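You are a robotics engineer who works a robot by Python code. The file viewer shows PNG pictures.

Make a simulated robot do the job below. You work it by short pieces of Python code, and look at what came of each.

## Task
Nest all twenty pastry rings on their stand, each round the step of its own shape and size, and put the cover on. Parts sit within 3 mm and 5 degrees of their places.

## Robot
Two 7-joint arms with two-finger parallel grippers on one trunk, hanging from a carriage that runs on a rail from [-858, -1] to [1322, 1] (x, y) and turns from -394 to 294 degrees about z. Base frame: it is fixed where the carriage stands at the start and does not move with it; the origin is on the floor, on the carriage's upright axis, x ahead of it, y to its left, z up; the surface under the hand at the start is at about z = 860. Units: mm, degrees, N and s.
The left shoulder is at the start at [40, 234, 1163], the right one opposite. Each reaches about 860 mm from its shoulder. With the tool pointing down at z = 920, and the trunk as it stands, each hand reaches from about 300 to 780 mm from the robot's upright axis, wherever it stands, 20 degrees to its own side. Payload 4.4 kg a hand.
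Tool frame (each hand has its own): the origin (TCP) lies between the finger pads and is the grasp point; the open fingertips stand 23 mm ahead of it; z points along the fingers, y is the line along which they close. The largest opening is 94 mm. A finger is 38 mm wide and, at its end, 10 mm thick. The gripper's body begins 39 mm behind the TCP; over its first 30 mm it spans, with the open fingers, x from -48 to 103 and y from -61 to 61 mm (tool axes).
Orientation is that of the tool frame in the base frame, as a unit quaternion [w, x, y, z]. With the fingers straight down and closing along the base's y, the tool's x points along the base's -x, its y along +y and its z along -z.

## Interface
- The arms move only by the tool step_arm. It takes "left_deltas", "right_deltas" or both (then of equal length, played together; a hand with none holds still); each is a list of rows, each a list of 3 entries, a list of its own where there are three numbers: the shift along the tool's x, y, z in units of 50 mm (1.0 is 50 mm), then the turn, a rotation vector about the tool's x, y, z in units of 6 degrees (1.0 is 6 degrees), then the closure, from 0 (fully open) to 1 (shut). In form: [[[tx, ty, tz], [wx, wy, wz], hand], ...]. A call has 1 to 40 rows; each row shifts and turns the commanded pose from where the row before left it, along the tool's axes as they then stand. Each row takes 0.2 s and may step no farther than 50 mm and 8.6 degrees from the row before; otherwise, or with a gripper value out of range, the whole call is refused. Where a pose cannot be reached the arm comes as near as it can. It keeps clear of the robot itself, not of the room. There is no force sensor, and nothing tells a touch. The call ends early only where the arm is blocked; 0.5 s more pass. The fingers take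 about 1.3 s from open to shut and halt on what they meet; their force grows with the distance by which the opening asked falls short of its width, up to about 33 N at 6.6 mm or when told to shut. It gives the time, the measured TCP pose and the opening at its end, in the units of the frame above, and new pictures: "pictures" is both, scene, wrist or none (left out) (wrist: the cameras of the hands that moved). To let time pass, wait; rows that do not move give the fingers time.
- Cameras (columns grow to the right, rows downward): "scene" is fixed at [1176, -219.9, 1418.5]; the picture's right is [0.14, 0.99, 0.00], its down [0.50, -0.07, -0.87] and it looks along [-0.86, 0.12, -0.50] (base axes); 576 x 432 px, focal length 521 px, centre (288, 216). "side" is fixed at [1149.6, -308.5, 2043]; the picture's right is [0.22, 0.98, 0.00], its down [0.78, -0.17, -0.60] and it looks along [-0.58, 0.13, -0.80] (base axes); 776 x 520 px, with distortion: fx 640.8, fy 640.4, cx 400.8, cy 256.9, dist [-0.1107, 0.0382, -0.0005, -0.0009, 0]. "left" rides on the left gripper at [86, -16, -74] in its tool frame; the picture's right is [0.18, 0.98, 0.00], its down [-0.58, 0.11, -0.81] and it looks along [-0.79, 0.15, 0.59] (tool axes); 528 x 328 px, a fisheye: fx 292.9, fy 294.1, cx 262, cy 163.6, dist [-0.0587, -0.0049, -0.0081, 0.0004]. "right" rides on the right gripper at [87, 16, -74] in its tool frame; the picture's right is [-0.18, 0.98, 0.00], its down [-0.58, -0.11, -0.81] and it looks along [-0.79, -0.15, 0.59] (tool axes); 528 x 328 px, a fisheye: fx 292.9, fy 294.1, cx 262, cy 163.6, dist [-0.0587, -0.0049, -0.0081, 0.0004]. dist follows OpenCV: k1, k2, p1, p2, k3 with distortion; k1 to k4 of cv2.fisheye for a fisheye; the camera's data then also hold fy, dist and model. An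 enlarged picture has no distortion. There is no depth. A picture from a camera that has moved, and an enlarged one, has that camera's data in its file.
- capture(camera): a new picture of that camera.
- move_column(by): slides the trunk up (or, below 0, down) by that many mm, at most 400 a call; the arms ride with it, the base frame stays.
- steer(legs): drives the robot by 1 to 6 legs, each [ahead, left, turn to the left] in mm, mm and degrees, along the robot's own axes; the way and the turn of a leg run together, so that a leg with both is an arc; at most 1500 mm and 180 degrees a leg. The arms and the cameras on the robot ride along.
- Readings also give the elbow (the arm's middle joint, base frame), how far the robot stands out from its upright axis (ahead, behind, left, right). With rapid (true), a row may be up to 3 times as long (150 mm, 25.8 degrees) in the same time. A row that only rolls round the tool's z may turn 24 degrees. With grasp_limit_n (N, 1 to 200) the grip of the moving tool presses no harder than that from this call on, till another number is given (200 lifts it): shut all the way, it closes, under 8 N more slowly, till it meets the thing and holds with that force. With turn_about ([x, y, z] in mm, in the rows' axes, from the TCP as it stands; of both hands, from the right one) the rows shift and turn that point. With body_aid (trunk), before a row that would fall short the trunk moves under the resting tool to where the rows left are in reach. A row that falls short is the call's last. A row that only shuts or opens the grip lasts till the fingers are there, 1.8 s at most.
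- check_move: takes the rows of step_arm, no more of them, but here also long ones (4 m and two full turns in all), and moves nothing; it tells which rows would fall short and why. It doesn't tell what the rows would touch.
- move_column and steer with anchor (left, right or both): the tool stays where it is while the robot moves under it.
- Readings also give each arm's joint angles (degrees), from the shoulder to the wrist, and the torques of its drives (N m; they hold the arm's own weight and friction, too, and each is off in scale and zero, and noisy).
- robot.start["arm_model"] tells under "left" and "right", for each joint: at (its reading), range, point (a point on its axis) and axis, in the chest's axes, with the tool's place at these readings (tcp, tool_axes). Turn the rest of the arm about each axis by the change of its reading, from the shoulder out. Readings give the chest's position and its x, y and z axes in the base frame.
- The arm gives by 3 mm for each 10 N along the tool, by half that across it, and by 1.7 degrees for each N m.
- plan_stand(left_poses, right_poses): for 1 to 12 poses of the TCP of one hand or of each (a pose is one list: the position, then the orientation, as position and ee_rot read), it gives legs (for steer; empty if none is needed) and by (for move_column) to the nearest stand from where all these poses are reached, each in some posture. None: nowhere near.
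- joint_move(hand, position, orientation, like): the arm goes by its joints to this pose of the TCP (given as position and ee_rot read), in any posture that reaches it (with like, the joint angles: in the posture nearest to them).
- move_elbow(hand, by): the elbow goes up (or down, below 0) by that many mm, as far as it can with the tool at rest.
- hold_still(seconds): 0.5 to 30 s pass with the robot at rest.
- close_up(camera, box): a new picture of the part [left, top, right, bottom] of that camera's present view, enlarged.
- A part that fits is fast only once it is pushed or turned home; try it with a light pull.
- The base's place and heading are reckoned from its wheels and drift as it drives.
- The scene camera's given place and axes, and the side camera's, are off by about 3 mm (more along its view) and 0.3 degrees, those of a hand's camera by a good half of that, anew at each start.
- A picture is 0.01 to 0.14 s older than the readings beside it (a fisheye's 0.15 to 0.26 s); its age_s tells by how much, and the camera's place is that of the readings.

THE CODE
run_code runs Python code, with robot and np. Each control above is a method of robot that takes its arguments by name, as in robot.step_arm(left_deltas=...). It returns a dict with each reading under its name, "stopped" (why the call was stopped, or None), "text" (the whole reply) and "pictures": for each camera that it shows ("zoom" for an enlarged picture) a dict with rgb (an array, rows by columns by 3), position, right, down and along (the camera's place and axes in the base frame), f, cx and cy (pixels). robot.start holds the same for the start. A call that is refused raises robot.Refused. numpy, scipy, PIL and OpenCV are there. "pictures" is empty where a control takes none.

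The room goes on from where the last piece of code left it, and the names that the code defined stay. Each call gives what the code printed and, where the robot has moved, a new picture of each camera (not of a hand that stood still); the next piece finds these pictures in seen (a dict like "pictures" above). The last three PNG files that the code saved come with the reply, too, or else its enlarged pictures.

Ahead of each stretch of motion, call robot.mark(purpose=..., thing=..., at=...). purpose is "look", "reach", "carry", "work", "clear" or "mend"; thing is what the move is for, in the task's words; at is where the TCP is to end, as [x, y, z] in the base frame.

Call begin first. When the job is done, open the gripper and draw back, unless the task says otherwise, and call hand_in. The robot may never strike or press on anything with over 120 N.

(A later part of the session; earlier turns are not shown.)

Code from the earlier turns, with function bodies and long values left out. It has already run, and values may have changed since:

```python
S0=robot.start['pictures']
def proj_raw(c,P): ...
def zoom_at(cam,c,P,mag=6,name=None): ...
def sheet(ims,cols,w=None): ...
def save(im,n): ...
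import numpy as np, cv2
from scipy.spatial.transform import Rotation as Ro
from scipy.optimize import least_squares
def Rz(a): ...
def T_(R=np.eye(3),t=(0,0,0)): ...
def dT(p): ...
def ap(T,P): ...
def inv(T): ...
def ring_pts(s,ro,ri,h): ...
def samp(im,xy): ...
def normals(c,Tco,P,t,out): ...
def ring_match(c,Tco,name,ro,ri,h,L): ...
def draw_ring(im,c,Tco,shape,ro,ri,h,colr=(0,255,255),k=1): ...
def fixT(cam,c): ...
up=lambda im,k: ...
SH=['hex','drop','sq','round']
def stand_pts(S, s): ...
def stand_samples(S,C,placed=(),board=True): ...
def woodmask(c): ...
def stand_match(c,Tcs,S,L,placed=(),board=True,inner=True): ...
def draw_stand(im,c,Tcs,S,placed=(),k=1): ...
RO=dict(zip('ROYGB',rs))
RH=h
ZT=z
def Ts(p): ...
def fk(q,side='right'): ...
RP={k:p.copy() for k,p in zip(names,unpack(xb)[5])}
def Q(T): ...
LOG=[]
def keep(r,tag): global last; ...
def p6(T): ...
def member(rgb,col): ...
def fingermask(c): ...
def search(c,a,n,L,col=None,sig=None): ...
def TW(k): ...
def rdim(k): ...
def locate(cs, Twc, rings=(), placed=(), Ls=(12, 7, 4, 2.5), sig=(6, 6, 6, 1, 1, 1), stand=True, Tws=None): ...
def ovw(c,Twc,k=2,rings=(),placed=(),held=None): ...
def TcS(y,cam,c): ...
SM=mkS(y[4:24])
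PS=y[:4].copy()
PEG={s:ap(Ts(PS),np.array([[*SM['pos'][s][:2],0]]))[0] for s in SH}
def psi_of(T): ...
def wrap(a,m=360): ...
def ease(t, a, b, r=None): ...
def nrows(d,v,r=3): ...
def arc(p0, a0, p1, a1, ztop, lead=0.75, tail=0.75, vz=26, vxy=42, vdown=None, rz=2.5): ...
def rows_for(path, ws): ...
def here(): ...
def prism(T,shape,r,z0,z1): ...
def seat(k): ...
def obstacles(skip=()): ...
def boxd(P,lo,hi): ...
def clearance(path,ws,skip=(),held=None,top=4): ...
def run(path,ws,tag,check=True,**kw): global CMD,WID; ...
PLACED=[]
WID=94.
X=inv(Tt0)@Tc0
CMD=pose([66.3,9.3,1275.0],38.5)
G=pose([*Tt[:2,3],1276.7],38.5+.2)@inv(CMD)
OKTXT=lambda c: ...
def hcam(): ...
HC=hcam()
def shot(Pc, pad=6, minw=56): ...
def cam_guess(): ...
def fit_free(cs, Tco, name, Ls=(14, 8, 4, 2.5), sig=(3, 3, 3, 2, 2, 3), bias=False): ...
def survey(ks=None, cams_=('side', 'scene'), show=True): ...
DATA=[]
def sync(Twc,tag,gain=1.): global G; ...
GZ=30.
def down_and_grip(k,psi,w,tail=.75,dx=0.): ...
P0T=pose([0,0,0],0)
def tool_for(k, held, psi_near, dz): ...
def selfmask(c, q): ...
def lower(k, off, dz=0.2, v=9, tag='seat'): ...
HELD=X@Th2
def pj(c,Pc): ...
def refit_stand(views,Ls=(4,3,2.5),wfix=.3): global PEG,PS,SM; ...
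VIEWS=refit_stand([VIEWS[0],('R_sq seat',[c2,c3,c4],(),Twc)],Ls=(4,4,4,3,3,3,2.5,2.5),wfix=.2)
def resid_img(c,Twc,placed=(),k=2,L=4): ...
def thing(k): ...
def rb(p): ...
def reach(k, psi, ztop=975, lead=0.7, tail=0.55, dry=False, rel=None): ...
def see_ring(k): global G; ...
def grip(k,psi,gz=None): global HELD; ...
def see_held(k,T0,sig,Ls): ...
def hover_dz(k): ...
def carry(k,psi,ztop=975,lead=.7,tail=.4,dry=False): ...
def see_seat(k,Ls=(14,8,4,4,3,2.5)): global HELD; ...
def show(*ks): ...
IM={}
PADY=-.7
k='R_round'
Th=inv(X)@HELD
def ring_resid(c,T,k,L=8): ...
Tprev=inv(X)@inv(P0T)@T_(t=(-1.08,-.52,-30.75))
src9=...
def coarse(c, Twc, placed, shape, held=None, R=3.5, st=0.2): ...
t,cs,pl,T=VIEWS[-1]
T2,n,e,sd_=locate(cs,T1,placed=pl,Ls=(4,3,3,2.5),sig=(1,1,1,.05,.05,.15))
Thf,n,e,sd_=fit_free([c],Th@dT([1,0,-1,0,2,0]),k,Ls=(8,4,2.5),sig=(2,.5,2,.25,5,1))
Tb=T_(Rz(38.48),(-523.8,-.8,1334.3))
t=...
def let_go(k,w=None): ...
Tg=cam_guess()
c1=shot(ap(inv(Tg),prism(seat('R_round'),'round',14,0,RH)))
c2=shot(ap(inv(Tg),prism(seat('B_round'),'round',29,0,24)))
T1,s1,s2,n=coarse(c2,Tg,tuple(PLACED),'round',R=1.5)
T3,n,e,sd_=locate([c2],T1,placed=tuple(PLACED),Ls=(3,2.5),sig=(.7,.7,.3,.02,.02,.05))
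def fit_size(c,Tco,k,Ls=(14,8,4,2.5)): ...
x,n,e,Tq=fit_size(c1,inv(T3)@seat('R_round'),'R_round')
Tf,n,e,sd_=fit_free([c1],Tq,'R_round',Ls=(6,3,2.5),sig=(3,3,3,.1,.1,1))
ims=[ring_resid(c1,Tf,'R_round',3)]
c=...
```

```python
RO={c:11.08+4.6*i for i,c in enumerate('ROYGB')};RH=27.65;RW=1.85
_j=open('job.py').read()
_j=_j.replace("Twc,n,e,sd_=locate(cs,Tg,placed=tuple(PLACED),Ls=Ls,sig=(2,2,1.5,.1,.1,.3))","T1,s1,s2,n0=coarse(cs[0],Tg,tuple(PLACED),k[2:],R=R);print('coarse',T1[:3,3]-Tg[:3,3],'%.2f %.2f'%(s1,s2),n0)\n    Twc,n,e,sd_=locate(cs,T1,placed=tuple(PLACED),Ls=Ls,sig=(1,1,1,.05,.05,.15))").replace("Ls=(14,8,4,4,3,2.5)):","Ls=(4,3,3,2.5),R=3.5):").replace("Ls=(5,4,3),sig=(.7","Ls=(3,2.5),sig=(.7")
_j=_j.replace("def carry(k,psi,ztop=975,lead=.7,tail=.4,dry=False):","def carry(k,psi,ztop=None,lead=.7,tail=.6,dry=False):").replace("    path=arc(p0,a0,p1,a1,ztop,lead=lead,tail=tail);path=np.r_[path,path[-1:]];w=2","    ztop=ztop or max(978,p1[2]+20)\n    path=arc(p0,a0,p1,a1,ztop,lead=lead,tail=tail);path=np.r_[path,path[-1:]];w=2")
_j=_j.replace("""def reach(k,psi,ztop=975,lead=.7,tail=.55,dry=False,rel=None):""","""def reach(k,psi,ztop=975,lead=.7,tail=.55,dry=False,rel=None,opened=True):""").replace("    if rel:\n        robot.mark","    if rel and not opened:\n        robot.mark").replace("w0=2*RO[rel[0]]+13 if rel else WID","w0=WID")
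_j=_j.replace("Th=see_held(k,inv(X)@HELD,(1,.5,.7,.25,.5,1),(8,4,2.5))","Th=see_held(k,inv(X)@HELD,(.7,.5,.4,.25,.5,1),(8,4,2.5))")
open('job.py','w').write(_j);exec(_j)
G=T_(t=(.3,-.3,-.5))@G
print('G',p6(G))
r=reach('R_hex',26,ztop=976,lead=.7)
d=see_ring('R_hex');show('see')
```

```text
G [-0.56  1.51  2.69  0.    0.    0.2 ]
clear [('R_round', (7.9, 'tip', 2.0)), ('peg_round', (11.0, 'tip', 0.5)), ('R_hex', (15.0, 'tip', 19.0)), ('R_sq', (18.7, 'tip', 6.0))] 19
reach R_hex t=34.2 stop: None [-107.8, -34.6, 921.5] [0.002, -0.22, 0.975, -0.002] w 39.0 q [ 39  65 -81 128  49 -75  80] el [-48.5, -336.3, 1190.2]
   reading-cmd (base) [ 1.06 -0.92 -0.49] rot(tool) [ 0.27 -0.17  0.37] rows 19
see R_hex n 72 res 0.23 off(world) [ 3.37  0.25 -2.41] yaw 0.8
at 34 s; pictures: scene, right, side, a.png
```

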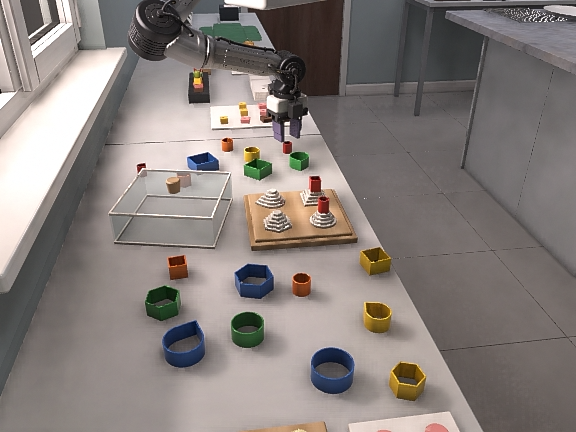

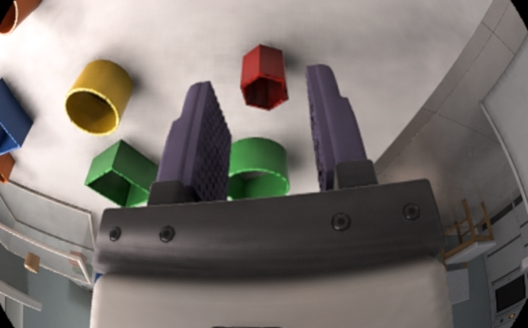

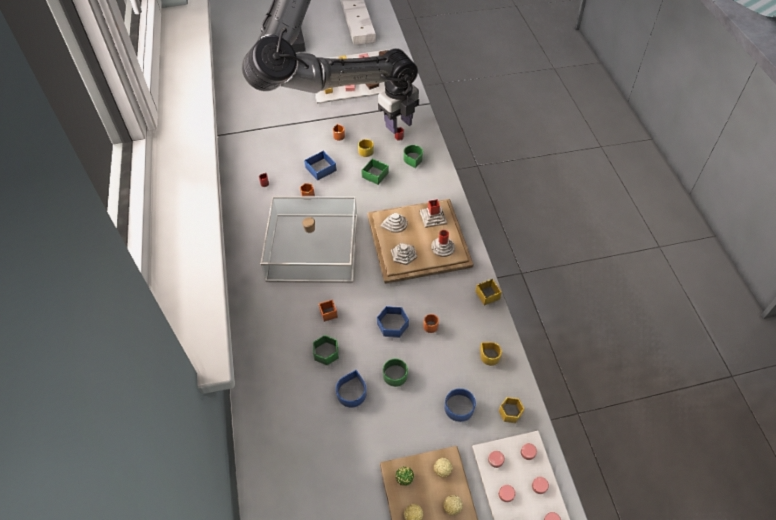

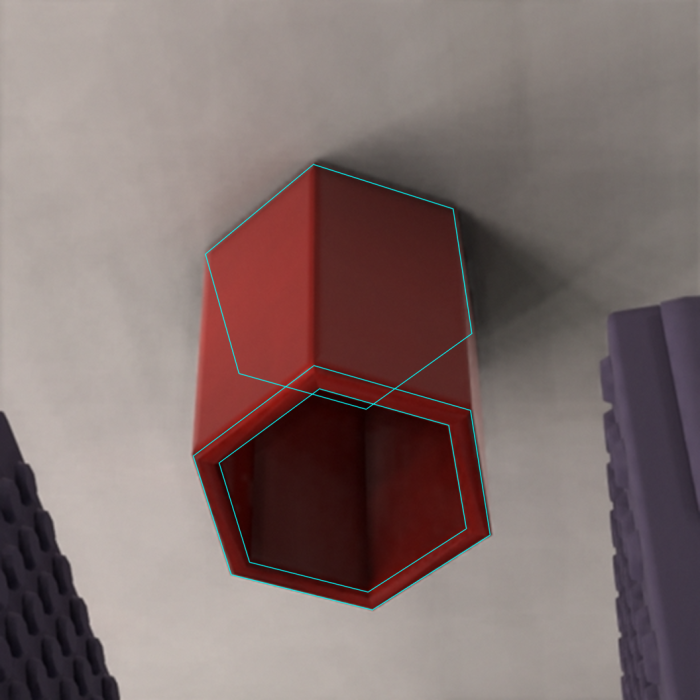

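```python
RO={c:11.0+4.6*i for i,c in enumerate('ROYGB')};RH=27.5;RW=1.8
src10=r'''
def fit_ring(views,T0,k,Ls,sig,sd=(.12,.25)):
    # views: (picture, camera pose, px scale of the search); T0: ring pose, same frame. size floats a little
    x=np.zeros(8);ro,ri,h=rdim(k);sig=np.r_[sig,sd].astype(float)
    if 'round' in k: sig[5]=.01
    dims=lambda x:(ro+x[6],ri-x[6],h+x[7])
    for L in Ls:
        M=[]
        for c,Tc,sc in views:
            s,q,n,N=ring_match(c,inv(Tc)@T0@dT(x),k,*dims(x),max(2.,L*sc))
            if len(s)>3: M.append((c,inv(Tc),s,q,n,sc))
        one=lambda x,m:((pj(m[0],ap(m[1]@T0@dT(x),ring_pts(m[2],*dims(x))))-m[3])*m[4]).sum(1)
        fs=max(.5,L/5)
        def res(x):
            o=[]
            for m in M:
                r=one(x,m);o.append(np.sign(r)*fs*np.sqrt(np.log1p((r/fs)**2))*(.35 if m[5]==1 else .6))
            return np.concatenate(o+[x/sig])
        o=least_squares(res,x);x=o.x
    return T0@dT(x),[(len(m[2]),round(float(np.median(abs(one(x,m)))),2)) for m in M],x[6:],np.sqrt(np.diag(np.linalg.inv(o.jac.T@o.jac)))[:3]
def see_ring(k):
    Tg=cam_guess();c=shot(ap(inv(Tg)@TW(k),prism(np.eye(4),k[2:],RO[k[0]]+6,0,RH)))
    T1,q,ds,sd_=fit_ring([(c,Tg,1)],TW(k),k,(45,25,12,6,3,2.5),(5,5,.8,.1,.1,4))
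    d=p6(inv(TW(k))@T1);dw=T1[:3,3]-TW(k)[:3,3];print('see',k,q,'off(world)',dw,'yaw %.1f'%d[5],'size',ds)
    im=up(c['rgb'],2).copy();draw_ring(im,c,inv(Tg)@T1,k[2:],*rdim(k),k=2);IM['see']=im
    assert q[0][0]>=40 and q[0][1]<1 and np.linalg.norm(dw)<7,'ring not as expected'
    RP[k]=RP[k]+[dw[0],dw[1],0 if 'round' in k else d[5]];DZ[k]=dw[2]
def see_held(k,T0,sig,Ls):
    c=shot(ap(T0,prism(np.eye(4),k[2:],RO[k[0]]+3,0,RH)))
    T1,q,ds,sd_=fit_ring([(c,np.eye(4),1)],T0,k,Ls,sig);print('held',k,q,p6(P0T@X@T1),'size',ds)
    im=up(c['rgb'],2).copy();draw_ring(im,c,T1,k[2:],*rdim(k),k=2);IM['held']=im
    assert q[0][0]>=18 and q[0][1]<1
    return T1
def grip(k,psi,gz=None):
    global HELD
    gz=gz or GZ;p0,a0=here()
    if k[2:] in('sq','hex'): psi=psi+wrap(RP[k][2]-90-psi,90 if k[2:]=='sq' else 60)
    tgt=np.r_[RP[k][:2],ZT+gz+DZ[k]]-Rz(psi)@[0,PADY,0];n=5;t=np.arange(1,n+1.);s=ease(t,0,2,1)
    path=np.c_[p0[0]+(tgt[0]-p0[0])*s,p0[1]+(tgt[1]-p0[1])*s,p0[2]+(tgt[2]-p0[2])*ease(t,0,n,2),a0+(psi-a0)*s]
    ws=np.r_[np.full(n,WID),0];cl=clearance(path,ws[:-1]);print('clear',cl[:3]);assert cl[0][1][0]>3
    r=run(np.r_[path,path[-1:]],ws,'grip '+k,grasp_limit_n=12)
    assert abs(r['right_gripper_width']-2*RO[k[0]])<2.5,'width'
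    T0=inv(cam_guess())@T_(t=(0,0,DZ[k]))@TW(k);HELD=X@see_held(k,T0,(1.5,1.5,.7,.2,.2,2),(20,10,5,2.5))
def see_seat(k,R=3.5,do_sync=True,tilt=.3):
    global HELD
    Tg=cam_guess();cs=[];pl=tuple(PLACED)
    for s in [k[2:]]+[s for s in SH if s!=k[2:]]:
        if s!=k[2:] and 'B_'+s in PLACED: continue
        Pc=ap(inv(Tg),prism(seat('B_'+s),s,29,0,24));u=proj_raw(HC,Pc).mean(0)
        if Pc[:,2].min()<30 or not(0<u[0]<528 and -25<u[1]<200): continue
        c=shot(Pc)
        if c: cs.append(c)
    T1,s1,s2,n0=coarse(cs[0],Tg,pl,k[2:],R=R)
    T2,n,e,sd_=locate(cs,T1,placed=pl,Ls=(4,3,3,2.5),sig=(1,1,.6,.05,.05,.15))
    Twc,n1,e1,sd1=locate(cs[:1],T2,placed=pl,Ls=(3,2.5),sig=(.7,.7,.2,.02,.02,.05))
    print('stand: coarse',T1[:3,3]-Tg[:3,3],'%.2f/%.2f'%(s1,s2),'all',T2[:3,3]-Tg[:3,3],n,'%.2f'%e,'own',Twc[:3,3]-Tg[:3,3],n1,'%.2f'%e1,'rot',p6(Twc@inv(Tg))[3:])
    T0=Twc@inv(X)@HELD;ch=shot(ap(inv(X)@HELD,prism(np.eye(4),k[2:],RO[k[0]]+3,0,RH)))
    Ta,qa,da,_=fit_ring([(ch,Twc,1)],T0,k,(8,4,2.5),(.8,.8,.6,tilt,tilt,1))
    cz=zoom_at('scene',S0['scene'],Ta[:3,3]);Tz=fixT('scene',cz)
    Tb_,qb,db,sb=fit_ring([(ch,Twc,1),(cz,Tz,.6)],Ta,k,(8,5,3,2.5),(1,1,1,tilt,tilt,1))
    off=p6(inv(seat(k))@Tb_);print('hand only',p6(inv(seat(k))@Ta),qa,da);print('OFF',k,off,qb,db,'in hand',p6(P0T@X@inv(Twc)@Tb_))
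    VIEWS.append((k,cs,pl,Twc));IM['stand']=ovw(cs[0],Twc,placed=pl,held=(k,inv(Twc)@Tb_))
    im=up(ch['rgb'],2).copy();draw_ring(im,ch,inv(Twc)@Tb_,k[2:],*rdim(k),k=2);IM['held']=im
    im=up(cz['rgb'],3).copy();draw_ring(im,cz,inv(Tz)@Tb_,k[2:],*rdim(k),k=3);draw_stand(im,cz,inv(Tz)@Ts(PS),SM,pl,3)
    IM['scene']=cv2.getRectSubPix(im,(900,900),(864.,700.))
    assert n1>25 and e1<1.3 and np.linalg.norm(Twc[:3,3]-Tg[:3,3])<6
    HELD=X@inv(Twc)@Tb_
    if do_sync: sync(Twc,k)
    return off
'''
open('job2.py','w').write(src10);exec(src10)
DZ={};G=T_(Rz(.2),(-.3,2.0,2.1))
see_ring('R_hex')
grip('R_hex',26)
r=carry('R_hex',0,lead=.6)
off=see_seat('R_hex');show('held','stand','scene')
```

```text
see R_hex [(72, 0.33)] off(world) [ 2.07  0.32 -0.71] yaw 0.2 size [-0.11 -0.18]
clear [('R_hex', (7.9, 'tip', 5.0)), ('G_drop', (39.5, 'finger', 5.0)), ('Y_round', (46.0, 'rail', 5.0))]
grip R_hex t=37.2 stop: None [-106.9, -32.0, 889.3] [0.003, -0.233, 0.973, -0.001] w 21.8 q [ 38  62 -84 123  46 -71  79] el [-50.9, -329.1, 1176.8]
   reading-cmd (base) [0.46 1.23 0.43] rot(tool) [ 0.19 -0.31 -0.07] rows 6
held R_hex [(54, 0.52)] [ -0.29  -0.51 -30.12   0.01  -0.01 -29.74] size [-0.01 -0.01]
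clear [('peg_hex', (10.0, 'ring', 20.0)), ('peg_drop', (34.9, 'ring', 13.0)), ('R_sq', (39.4, 'tip', 12.5)), ('G_drop', (39.5, 'finger', 1.0))] 20
carry R_hex t=41.4 stop: None [295.6, -113.6, 950.6] [-0.002, 0.005, 1.0, 0.002] w 21.8 q [ 59  49 -67  39  79 -74  26] el [1.6, -219.3, 1207.4]
   reading-cmd (base) [-0.13 -0.27 -0.37] rot(tool) [-0.23  0.23  0.1 ] rows 20
stand: coarse [ 1.21 -0.54  0.77] 0.57/0.56 all [ 2.8  -1.48  4.02] 316 0.65 own [ 2.99 -0.36  4.09] 141 0.79 rot [ 0.04  1.03 -0.24]
hand only [  0.56  -1.2   18.47   0.07   1.07 -60.37] [(45, 0.21)] [-0.01 -0.01]
OFF R_hex [  0.67  -1.34  18.27   0.1    1.07 -60.36] [(45, 0.2), (44, 0.98)] [0.01 0.03] in hand [ -0.07  -0.69 -30.33   0.06   0.01 -29.86]
at 41 s; pictures: scene, right, side, a.png
```

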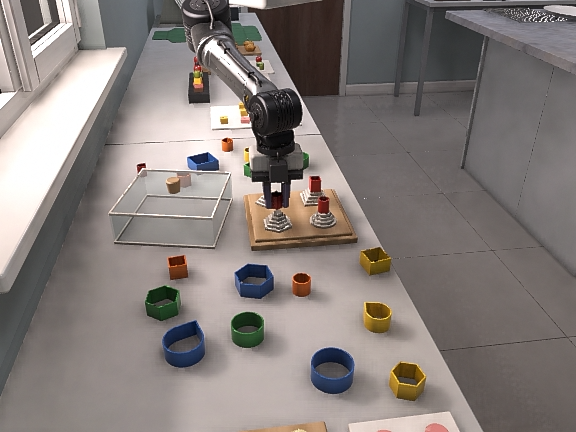

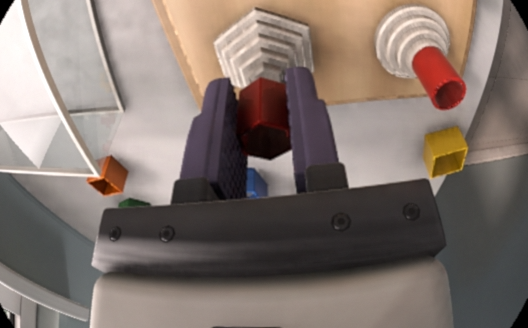

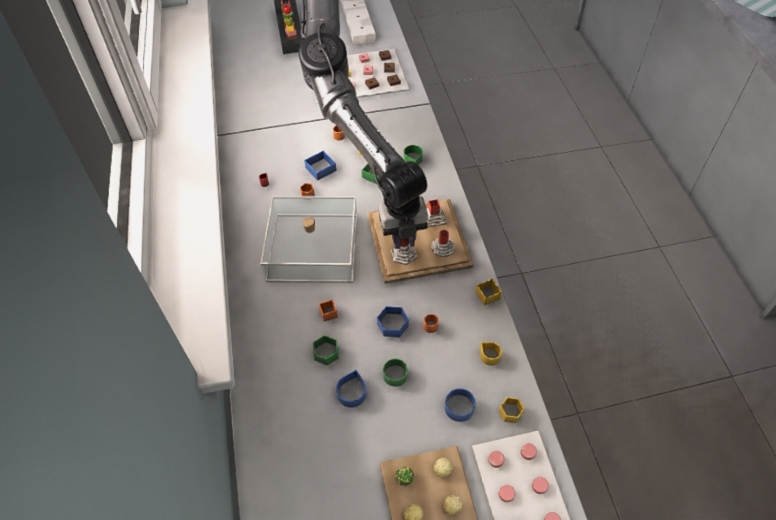

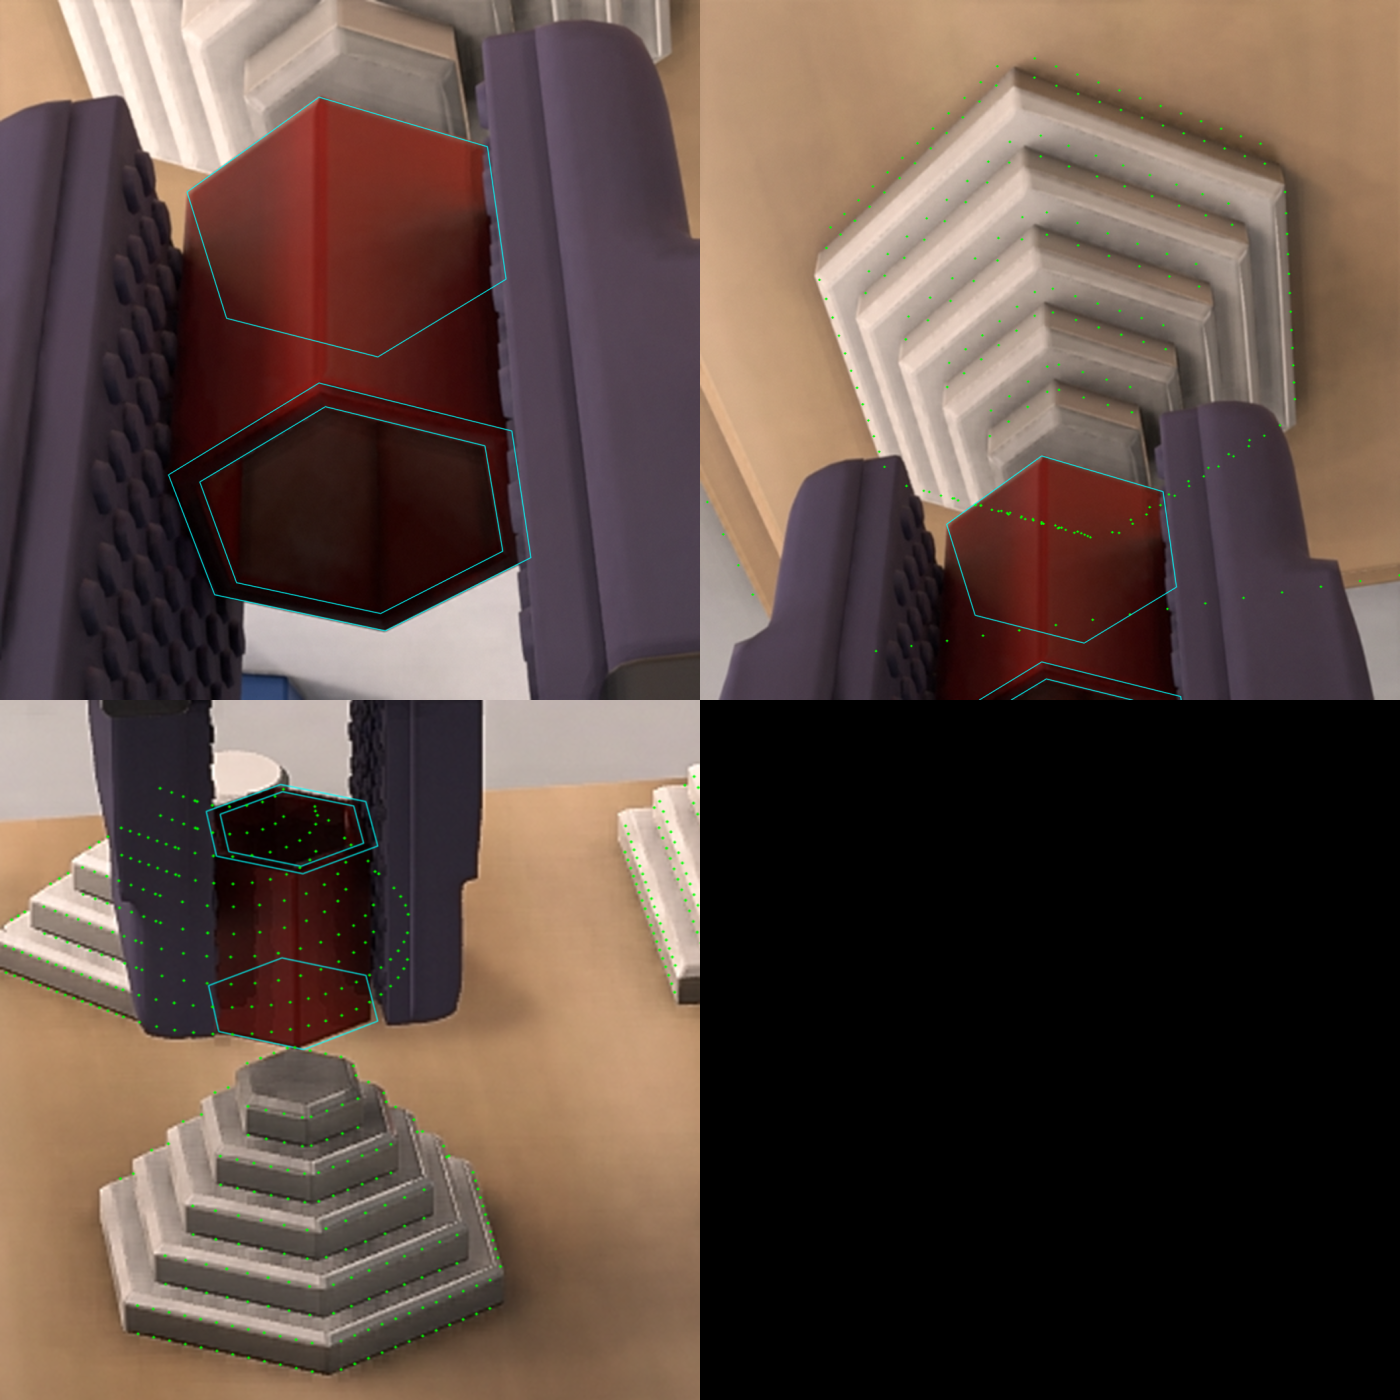

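```python
src11=r'''
def grads(c):
    if 'gl' not in c:
        im=np.log(cv2.GaussianBlur(c['rgb'].astype(np.float32),(0,0),1.4)+12);gr=lambda f:(cv2.Sobel(f,-1,1,0)/8,cv2.Sobel(f,-1,0,1)/8)
        c['gl']=gr(im.mean(2));c['gc']=gr(im[...,0]-im[...,2])
    return c['gl'],c['gc']
def coarse(cs,Twc,placed,shape,R=3.,st=.25):
    Tcs=inv(Twc)@Ts(PS);s0=stand_samples(SM,inv(Tcs)[:3,3],placed,False);P0_=stand_pts(SM,s0)
    v=ap(inv(Twc),PEG[shape][None]+[0,0,10])[0];v/=np.linalg.norm(v);e1=np.cross([0,1,0],v);e1/=np.linalg.norm(e1);e2=np.cross(v,e1)
    g=np.arange(-R,R+.01,st);D=np.array([e1*x+e2*y+v*z for x in g for y in g for z in(-1.6,-.8,0,.8,1.6)]);sc=np.zeros(len(D));W=0
    for c in cs:
        woodmask(c);Pc=ap(Tcs,P0_);k=Pc[:,2]>20;s,P=s0[k],P0_[k];a,n=normals(c,Tcs,P,s[:,4:7],s[:,7:10])
        k=(a.min(1)>8)&(a.max(1)<520);s,P,a,n=s[k],P[k],a[k],n[k]
        if not len(s): continue
        k=(samp(cv2.dilate(c['bad'],np.ones((15,15))),a[None])[0]<.1)&~selfmask(c,a);s,P,a,n=s[k],P[k],a[k],n[k]
        if not len(s): continue
        gl,gc=grads(c);Pc=ap(Tcs,P)[None]+D[:,None];U=np.stack([c['cx']-.5+c['f']*Pc[...,0]/Pc[...,2],c['cy']-.5+c['f']*Pc[...,1]/Pc[...,2]],-1)
        dl=samp(gl[0],U)*n[:,0]+samp(gl[1],U)*n[:,1];dc=samp(gc[0],U)*n[:,0]+samp(gc[1],U)*n[:,1];t=s[:,10]
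        f=np.where(t==0,np.tanh(dl/.03),np.where(t==4,.6*np.tanh(abs(dl)/.03),1.5*np.tanh(dc/.025)+np.where(s[:,3]==0,np.tanh(dl/.04),.5*np.tanh(abs(dl)/.04))))
        sc+=f.sum(1);W+=len(s)
    sc/=W;j=sc.argmax();dd=D-D[j];far=np.linalg.norm(dd-np.outer(dd@v,v),axis=1)>1
    T=Twc.copy();T[:3,3]-=Twc[:3,:3]@D[j];return T,sc[j],sc[far].max(),W
def rob(r,fs): return np.sign(r)*fs*np.sqrt(np.log1p((r/fs)**2))
def locate(cs,Twc,rings=(),placed=(),Ls=(4,3,2.5),sig=(1,1,1,.1,.1,.2),stand=True,about=None,w=.4):
    x=np.zeros(6);o_=Twc[:3,3] if about is None else about
    def Tc(x):
        R=Ro.from_rotvec(np.radians(x[3:])).as_matrix();return T_(R@Twc[:3,:3],o_+R@(Twc[:3,3]-o_)+x[:3])
    for L in Ls:
        Ti=inv(Tc(x));E=[]
        for c in cs:
            if stand:
                s,q,n,N=stand_match(c,Ti@Ts(PS),SM,L,placed,board=False,inner=L<5)
                if len(s): E.append((c,ap(Ts(PS),stand_pts(SM,s)),q,n))
            for k in rings:
                if (Ti@TW(k))[2,3]<50: continue
                s,q,n,N=ring_match(c,Ti@TW(k),k,*rdim(k),L)
                if len(s)>8: E.append((c,ap(TW(k),ring_pts(s,*rdim(k))),q,n))
        rv=lambda x:np.concatenate([((pj(c,ap(inv(Tc(x)),P))-q)*n).sum(1) for c,P,q,n in E])
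        o=least_squares(lambda x:np.r_[w*rob(rv(x),max(.8,L/4)),x/np.array(sig)],x);x=o.x
    r=rv(x);return Tc(x),len(r),np.median(abs(r)),np.sqrt(np.diag(np.linalg.inv(o.jac.T@o.jac)))
'''
open('vis11.py','w').write(src11);exec(src11)
_j=open('job2.py').read()
_j=_j.replace("coarse(cs[0],Tg,pl,k[2:],R=R)","coarse(cs,Tg,pl,k[2:],R=R)").replace("sig=(1,1,.6,.05,.05,.15))","sig=(1,1,1,.12,.12,.25),about=PEG[k[2:]])").replace("sig=(.7,.7,.2,.02,.02,.05))","sig=(.4,.4,.2,.02,.02,.05),about=PEG[k[2:]])")
_j=_j.replace("off=p6(inv(seat(k))@Tb_);","off=p6(inv(seat(k))@Tb_@T_(Rz(symturn(k,Tb_))));")
_j+=r'''
def symturn(k,T):
    sym={'round':1e-3,'sq':90,'hex':60,'drop':360}[k[2:]];d=inv(seat(k))@T;a=np.degrees(np.arctan2(d[1,0],d[0,0]));return wrap(a,sym)-a
'''
open('job2.py','w').write(_j);exec(_j)
G=T_(Rz(.2),(-.3,2.0,2.1));DATA.pop();VIEWS.pop()
off=see_seat('R_hex');show('held','stand','scene')
```

```text
stand: coarse [ 0.14 -0.05  2.03] 0.74/0.71 all [0.39 0.31 1.32] 316 0.94 own [0.33 0.57 1.36] 123 0.78 rot [-0.01  0.03 -0.01]
hand only [  0.61   0.11  17.14   0.06   0.02 -60.21] [(45, 0.14)] [0.01 0.02]
OFF R_hex [ 0.61  0.11 17.16  0.07 -0.02 -0.21] [(45, 0.13), (40, 0.83)] [ 0.01 -0.  ] in hand [ -0.1   -0.65 -30.28   0.08   0.01 -29.93]
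at 41 s; pictures: a.png
```

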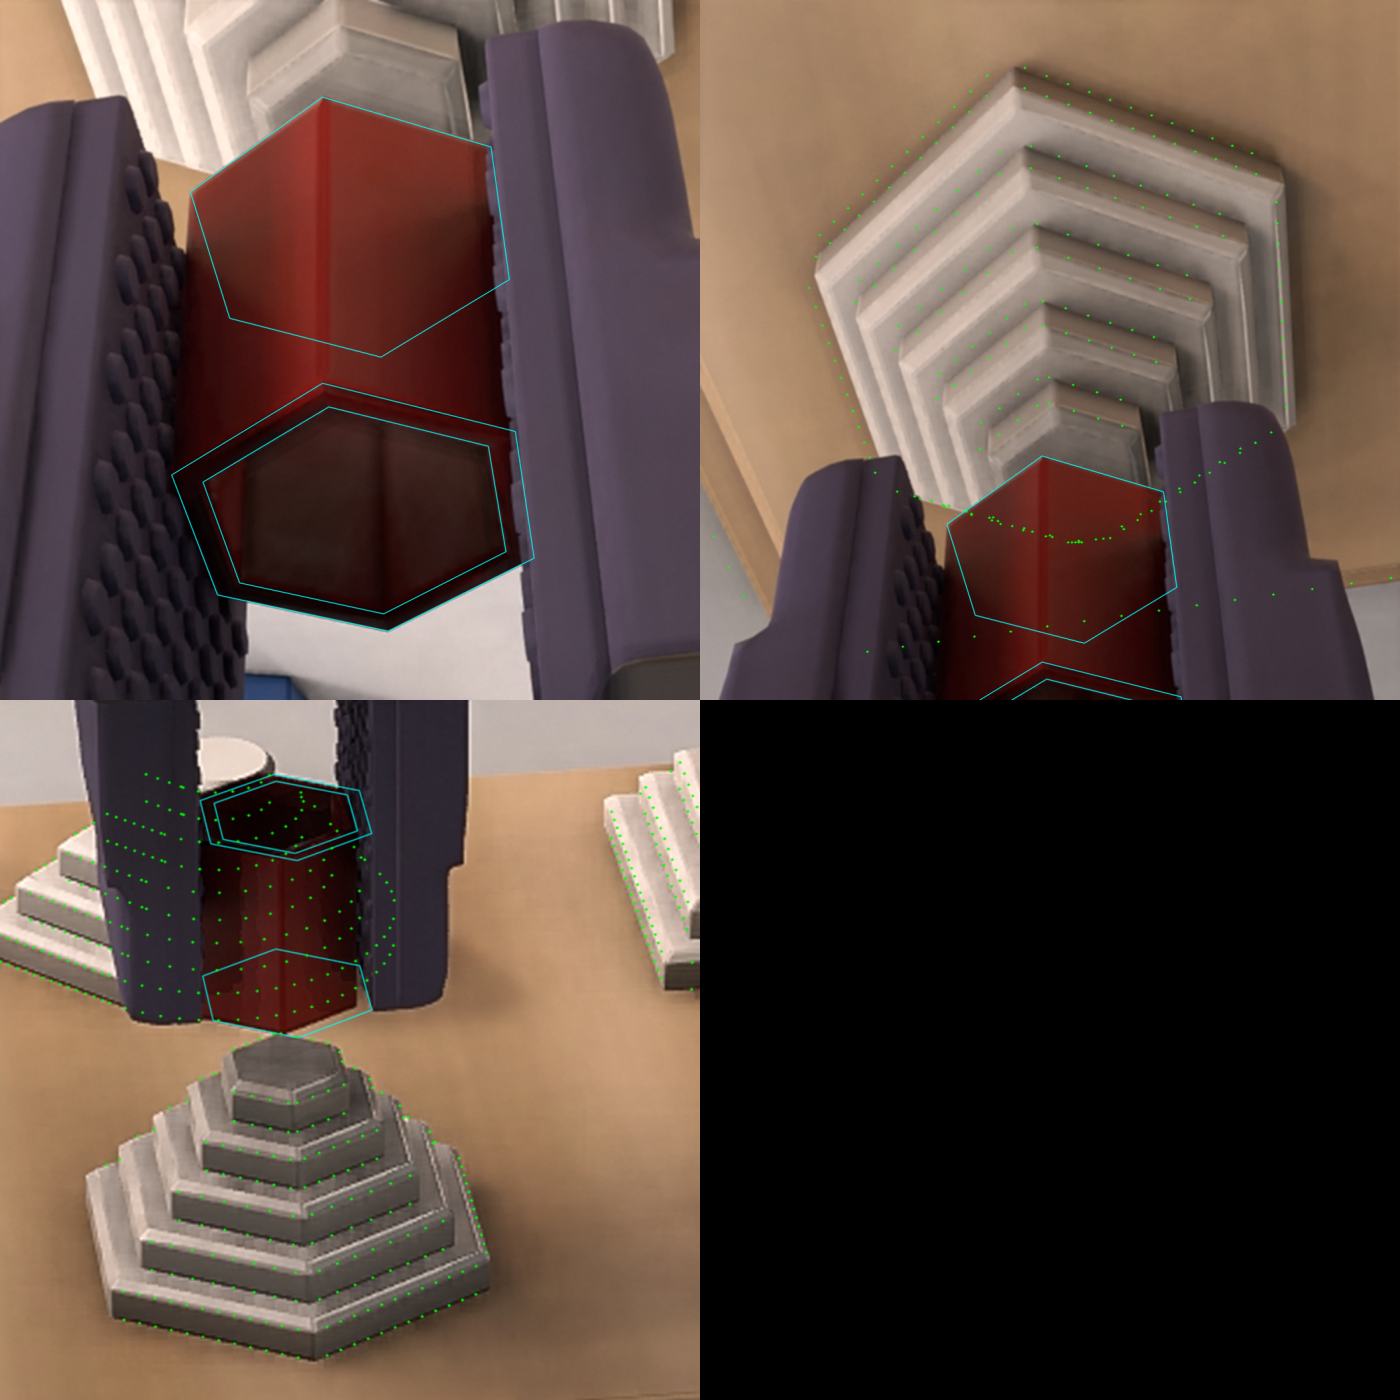

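```python
_v=open('vis11.py').read()
_v=_v.replace("""im=np.log(cv2.GaussianBlur(c['rgb'].astype(np.float32),(0,0),1.4)+12);""","""f0=np.log(c['rgb'].astype(np.float32)+12);im=cv2.GaussianBlur(f0,(0,0),1.2)-cv2.GaussianBlur(f0,(0,0),3.5);""")
_v=_v.replace("f=np.where(t==0,np.tanh(dl/.03),np.where(t==4,.6*np.tanh(abs(dl)/.03),1.5*np.tanh(dc/.025)+np.where(s[:,3]==0,np.tanh(dl/.04),.5*np.tanh(abs(dl)/.04))))",
 "f=np.where(t==0,np.tanh(dl/.025),np.where(t==4,.5*np.tanh(-dl/.025)+.2*np.tanh(abs(dl)/.025),2*np.tanh(dc/.025)+np.where(s[:,3]==0,.7*np.tanh(dl/.03),.5*np.tanh(abs(dl)/.04))))")
_v=_v.replace("R=3.,st=.25","R=3.,st=.2").replace("T=Twc.copy();T[:3,3]-=","IM['score']=sc.reshape(len(g),len(g),5).max(2);T=Twc.copy();T[:3,3]-=")
open('vis11.py','w').write(_v);exec(_v)
G=T_(Rz(.2),(-.3,2.0,2.1));DATA.pop();Tg=cam_guess();t,cs,pl,T=VIEWS.pop()
maps=[]
def cm(a): return cv2.resize(cv2.applyColorMap((255*np.clip(a/a.max(),0,1)).astype(np.uint8),cv2.COLORMAP_JET)[...,::-1],(300,300),interpolation=cv2.INTER_NEAREST)
for c_ in (cs,cs[:1],cs[1:]):
    T1,s1,s2,n=coarse(c_,Tg,pl,'hex');print(T1[:3,3]-Tg[:3,3],s1,s2,n);maps.append(cm(IM['score']))
for t,cs_,pl_,T in VIEWS:
    T1,s1,s2,n=coarse(cs_,T,pl_,t.split()[0][2:]);print(t,T1[:3,3]-T[:3,3],s1,s2,n);maps.append(cm(IM['score']))
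save(sheet(maps,4,300),'b')
T1,s1,s2,n=coarse(cs,Tg,pl,'hex');T2,n,e,sd_=locate(cs,T1,placed=pl,Ls=(3,3,2.5),sig=(1,1,1,.12,.12,.25),about=PEG['hex']);print(T2[:3,3]-Tg[:3,3],n,e,p6(T2@inv(Tg))[3:])
save(sheet([ovw(c_,T2,placed=pl) for c_ in cs[:2]]+[resid_img(c_,T2,pl) for c_ in cs[:2]],2,750),'a')
```

```text
[ 0.1  -0.04  2.  ] 0.8919070629246283 0.8313738036253968 365
[-0.34 -0.57  1.77] 0.8191454141276137 0.7355903491437465 197
[0.48 0.51 1.23] 1.2228628846285847 1.1316428698949161 168
R_sq [ 0. -0.  0.] 0.6848626580621057 0.45586084553953143 777
R_sq seat [ 0. -0.  0.] 0.66398478649621 0.45238099578075613 473
R_round [ 0.13 -0.23  0.11] 0.5505786091305579 0.38193540205387505 614
R_round [ 0.13 -0.23  0.11] 0.5172305618775327 0.3430644999500602 614
R_round [ 0. -0.  0.] 0.6032179470711561 0.38624629034810504 570
[0.38 0.28 1.32] 316 0.9378986916310224 [-0.01  0.02 -0.01]
at 41 s; pictures: b.png, a.png
```

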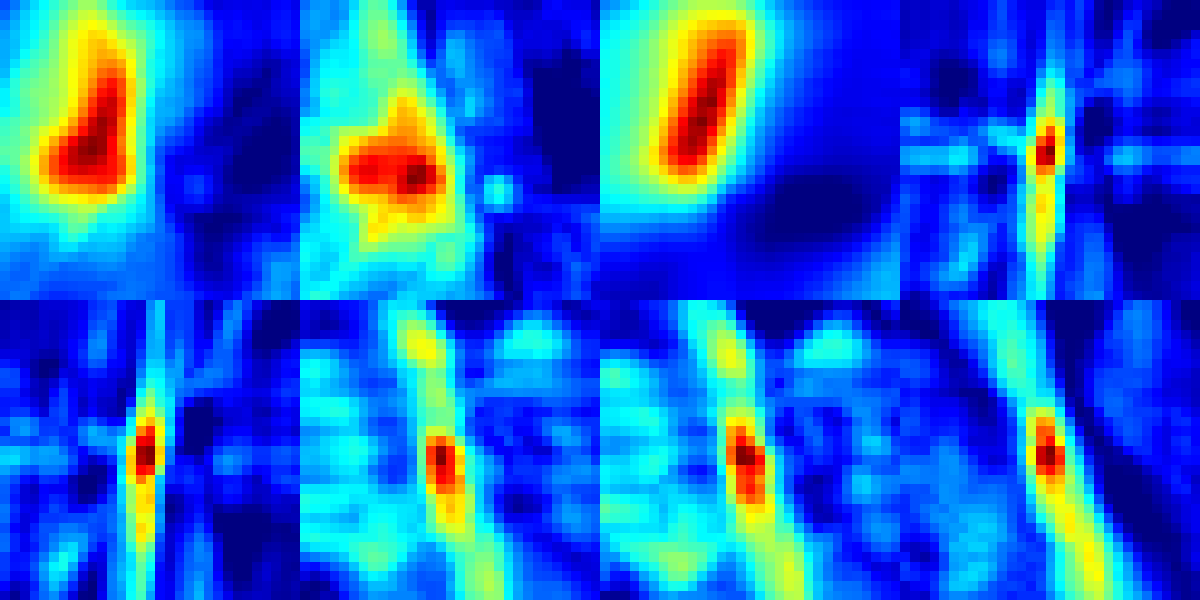

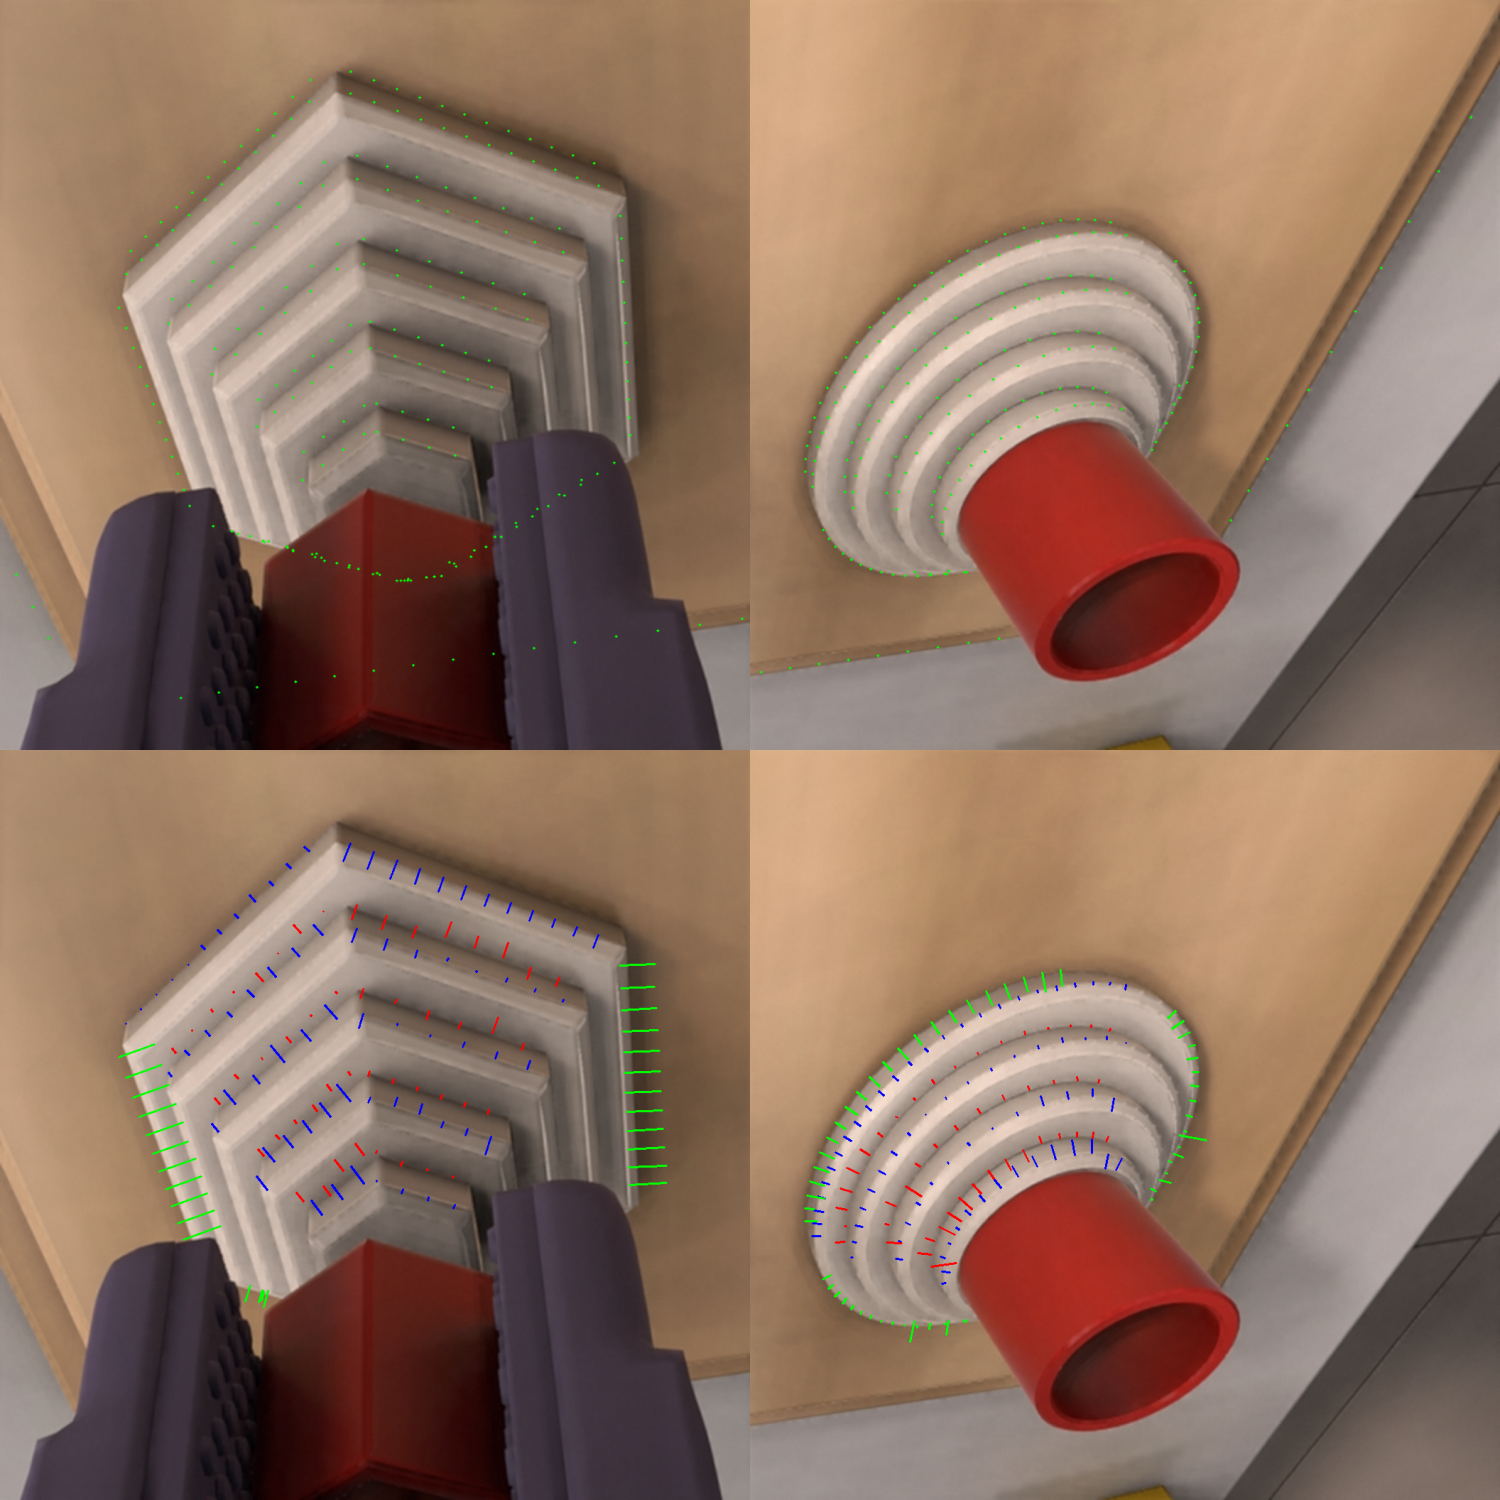

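```python
off=see_seat('R_hex');IM['sc']=cm(IM['score']);show('sc','stand','scene','held')
```

```text
stand: coarse [0.38 0.43 1.17] 0.55/0.40 all [0.37 0.37 1.24] 308 0.95 own [0.38 0.55 1.29] 123 0.81 rot [ 0.01  0.03 -0.04]
hand only [  0.61   0.09  17.1    0.1    0.02 -60.29] [(44, 0.1)] [0.   0.01]
OFF R_hex [ 0.58  0.11 17.16  0.1  -0.04 -0.28] [(44, 0.12), (42, 1.82)] [ 0.   -0.02] in hand [ -0.16  -0.63 -30.21   0.1    0.01 -29.97]
at 41 s; pictures: a.png
```

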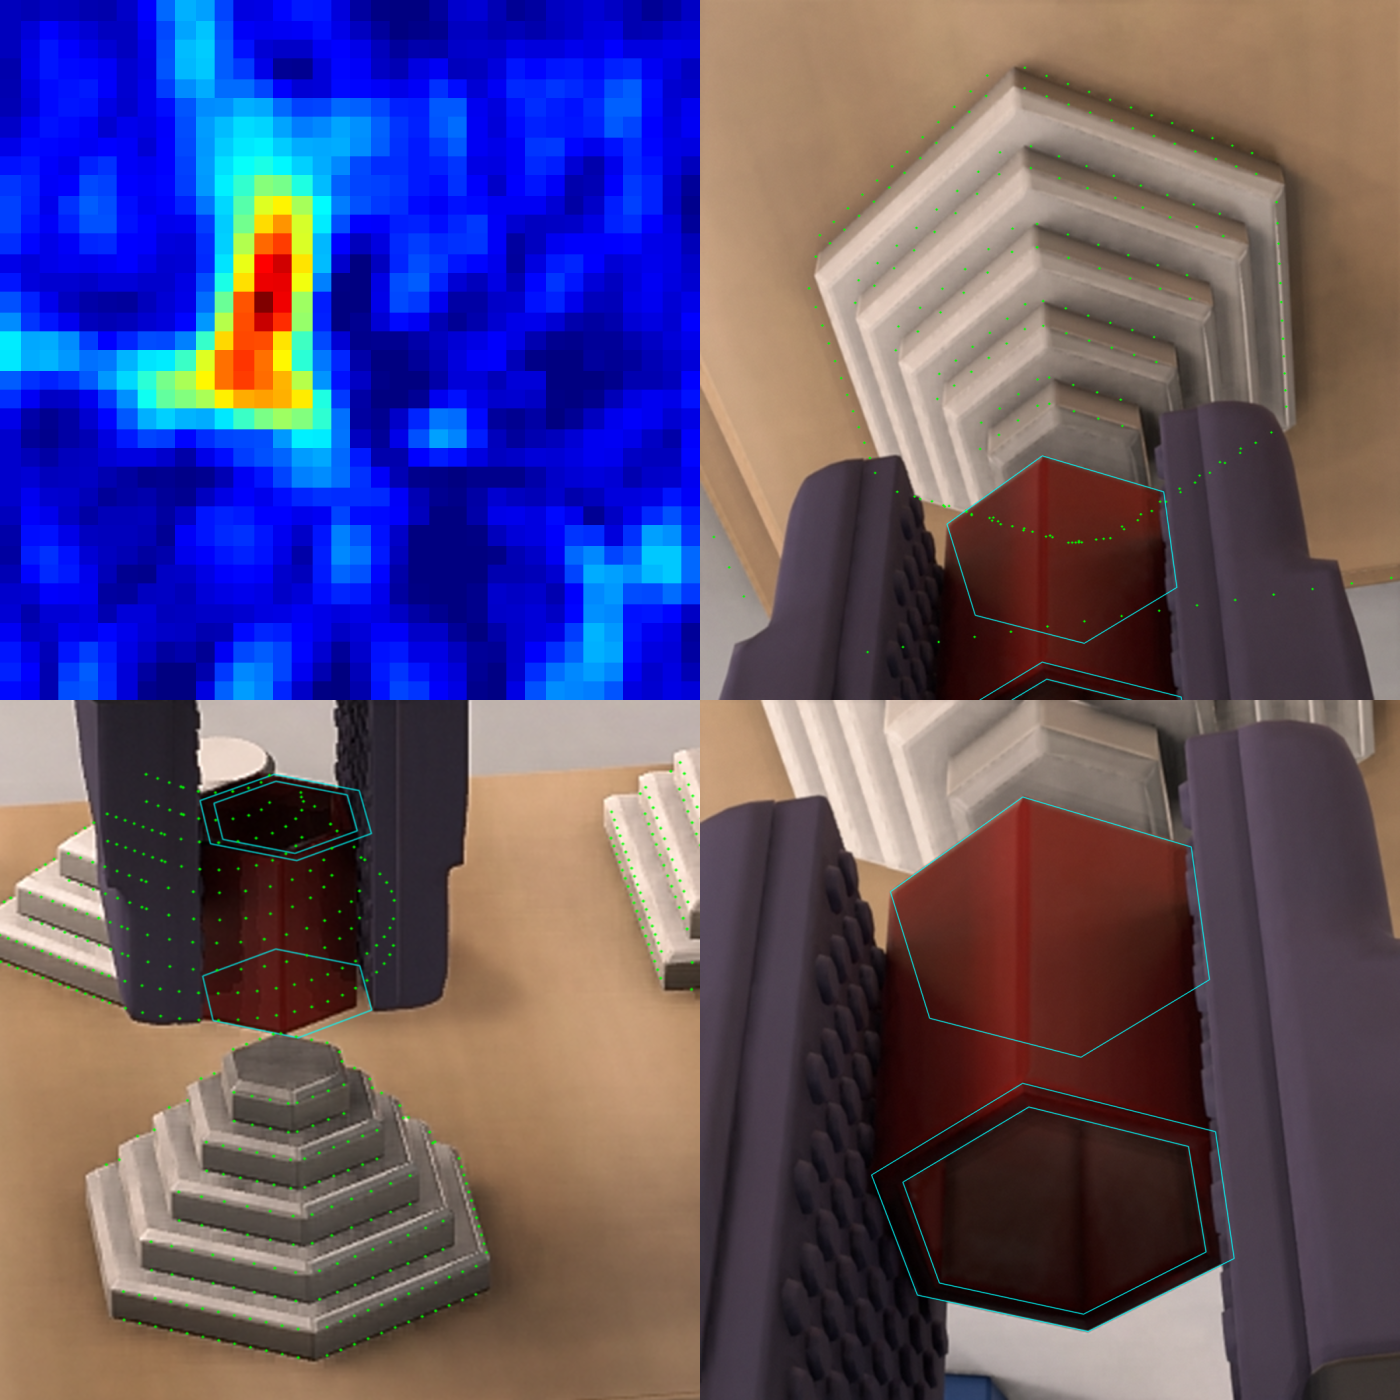

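```python
G=T_(Rz(.2),(-.3,2.0,2.1));DATA.pop();Tg=cam_guess();t,cs,pl,T=VIEWS.pop()
def rotabout(T,o,r): 
    R=Ro.from_rotvec(np.radians(r)).as_matrix();return T_(R@T[:3,:3],o+R@(T[:3,3]-o))
res_=[]
for rx in(-1,-.5,0,.5,1):
  for rz in(-.6,0,.6):
    T0=rotabout(Tg,Tg[:3,3]+[90,0,-90],[rx,0,rz]);T1,s1,s2,n=coarse(cs,T0,pl,'hex',st=.25);res_.append((s1,rx,rz,T1));print(rx,rz,'%.2f'%s1,(T1@inv(X))[:3,3]-(G@CMD)[:3,3])
s1,rx,rz,T1=max(res_,key=lambda a:a[0])
T2,n,e,sd_=locate(cs,T1,placed=pl,Ls=(3,3,2.5,2.5),sig=(2,2,2,.5,.5,.5),about=PEG['hex']);print((T2@inv(X))[:3,3]-(G@CMD)[:3,3],n,e,p6(T2@inv(Tg))[3:],sd_)
print('ring',p6(inv(seat('R_hex'))@T2@inv(X)@HELD))
T3,s1,s2,n=coarse(cs[:1],Tg,pl,'hex');T3,n,e,sd_=locate(cs[:1],T3,placed=pl,Ls=(3,3,2.5,2.5),sig=(2,2,2,.5,.5,.5),about=PEG['hex']);print('hex only',(T3@inv(X))[:3,3]-(G@CMD)[:3,3],n,e,p6(T3@inv(Tg))[3:],sd_)
print('ring',p6(inv(seat('R_hex'))@T3@inv(X)@HELD))
save(sheet([ovw(c_,T2,placed=pl) for c_ in cs[:2]]+[ovw(c_,T3,placed=pl) for c_ in cs[:2]],2,750),'a')
print([(c['f'],c['cx'],c['cy']) for c in cs])
```

```text
-1 -0.6 0.46 [-0.14  1.81  1.98]
-1 0 0.36 [0.51 1.21 2.4 ]
-1 0.6 0.48 [1.31 1.36 2.82]
-0.5 -0.6 0.45 [-0.28  0.92  1.87]
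-0.5 0 0.47 [0.27 0.84 2.15]
-0.5 0.6 0.50 [0.98 0.5  2.57]
0 -0.6 0.48 [-0.72 -0.42  1.6 ]
0 0 0.52 [0.26 0.45 1.09]
0 0.6 0.52 [ 0.65 -0.36  2.3 ]
0.5 -0.6 0.44 [-0.61 -1.09  1.61]
0.5 0 0.56 [-0.45 -1.1   1.61]
0.5 0.6 0.46 [ 0.57 -1.01  2.17]
1 -0.6 0.41 [-0.45 -0.72 -0.4 ]
1 0 0.54 [-0.54 -1.74  1.46]
1 0.6 0.44 [ 1.36 -0.73 -0.36]
[-0.09 -0.99  1.84] 336 0.5054536771320818 [ 0.38  0.65 -0.28] [0.14 0.05 0.24 0.16 0.24 0.09]
ring [ -0.73  -0.63  17.75   0.49   0.67 -60.51]
hex only [-0.26 -0.7   1.64] 160 0.43507324214932225 [ 0.11  0.4  -0.23] [0.18 0.08 0.34 0.28 0.31 0.28]
ring [ -0.68  -0.49  17.55   0.21   0.4  -60.46]
[(981.4, 263.8, 643.0), (638.5, -239.8, 619.3)]
at 41 s; pictures: a.png
```

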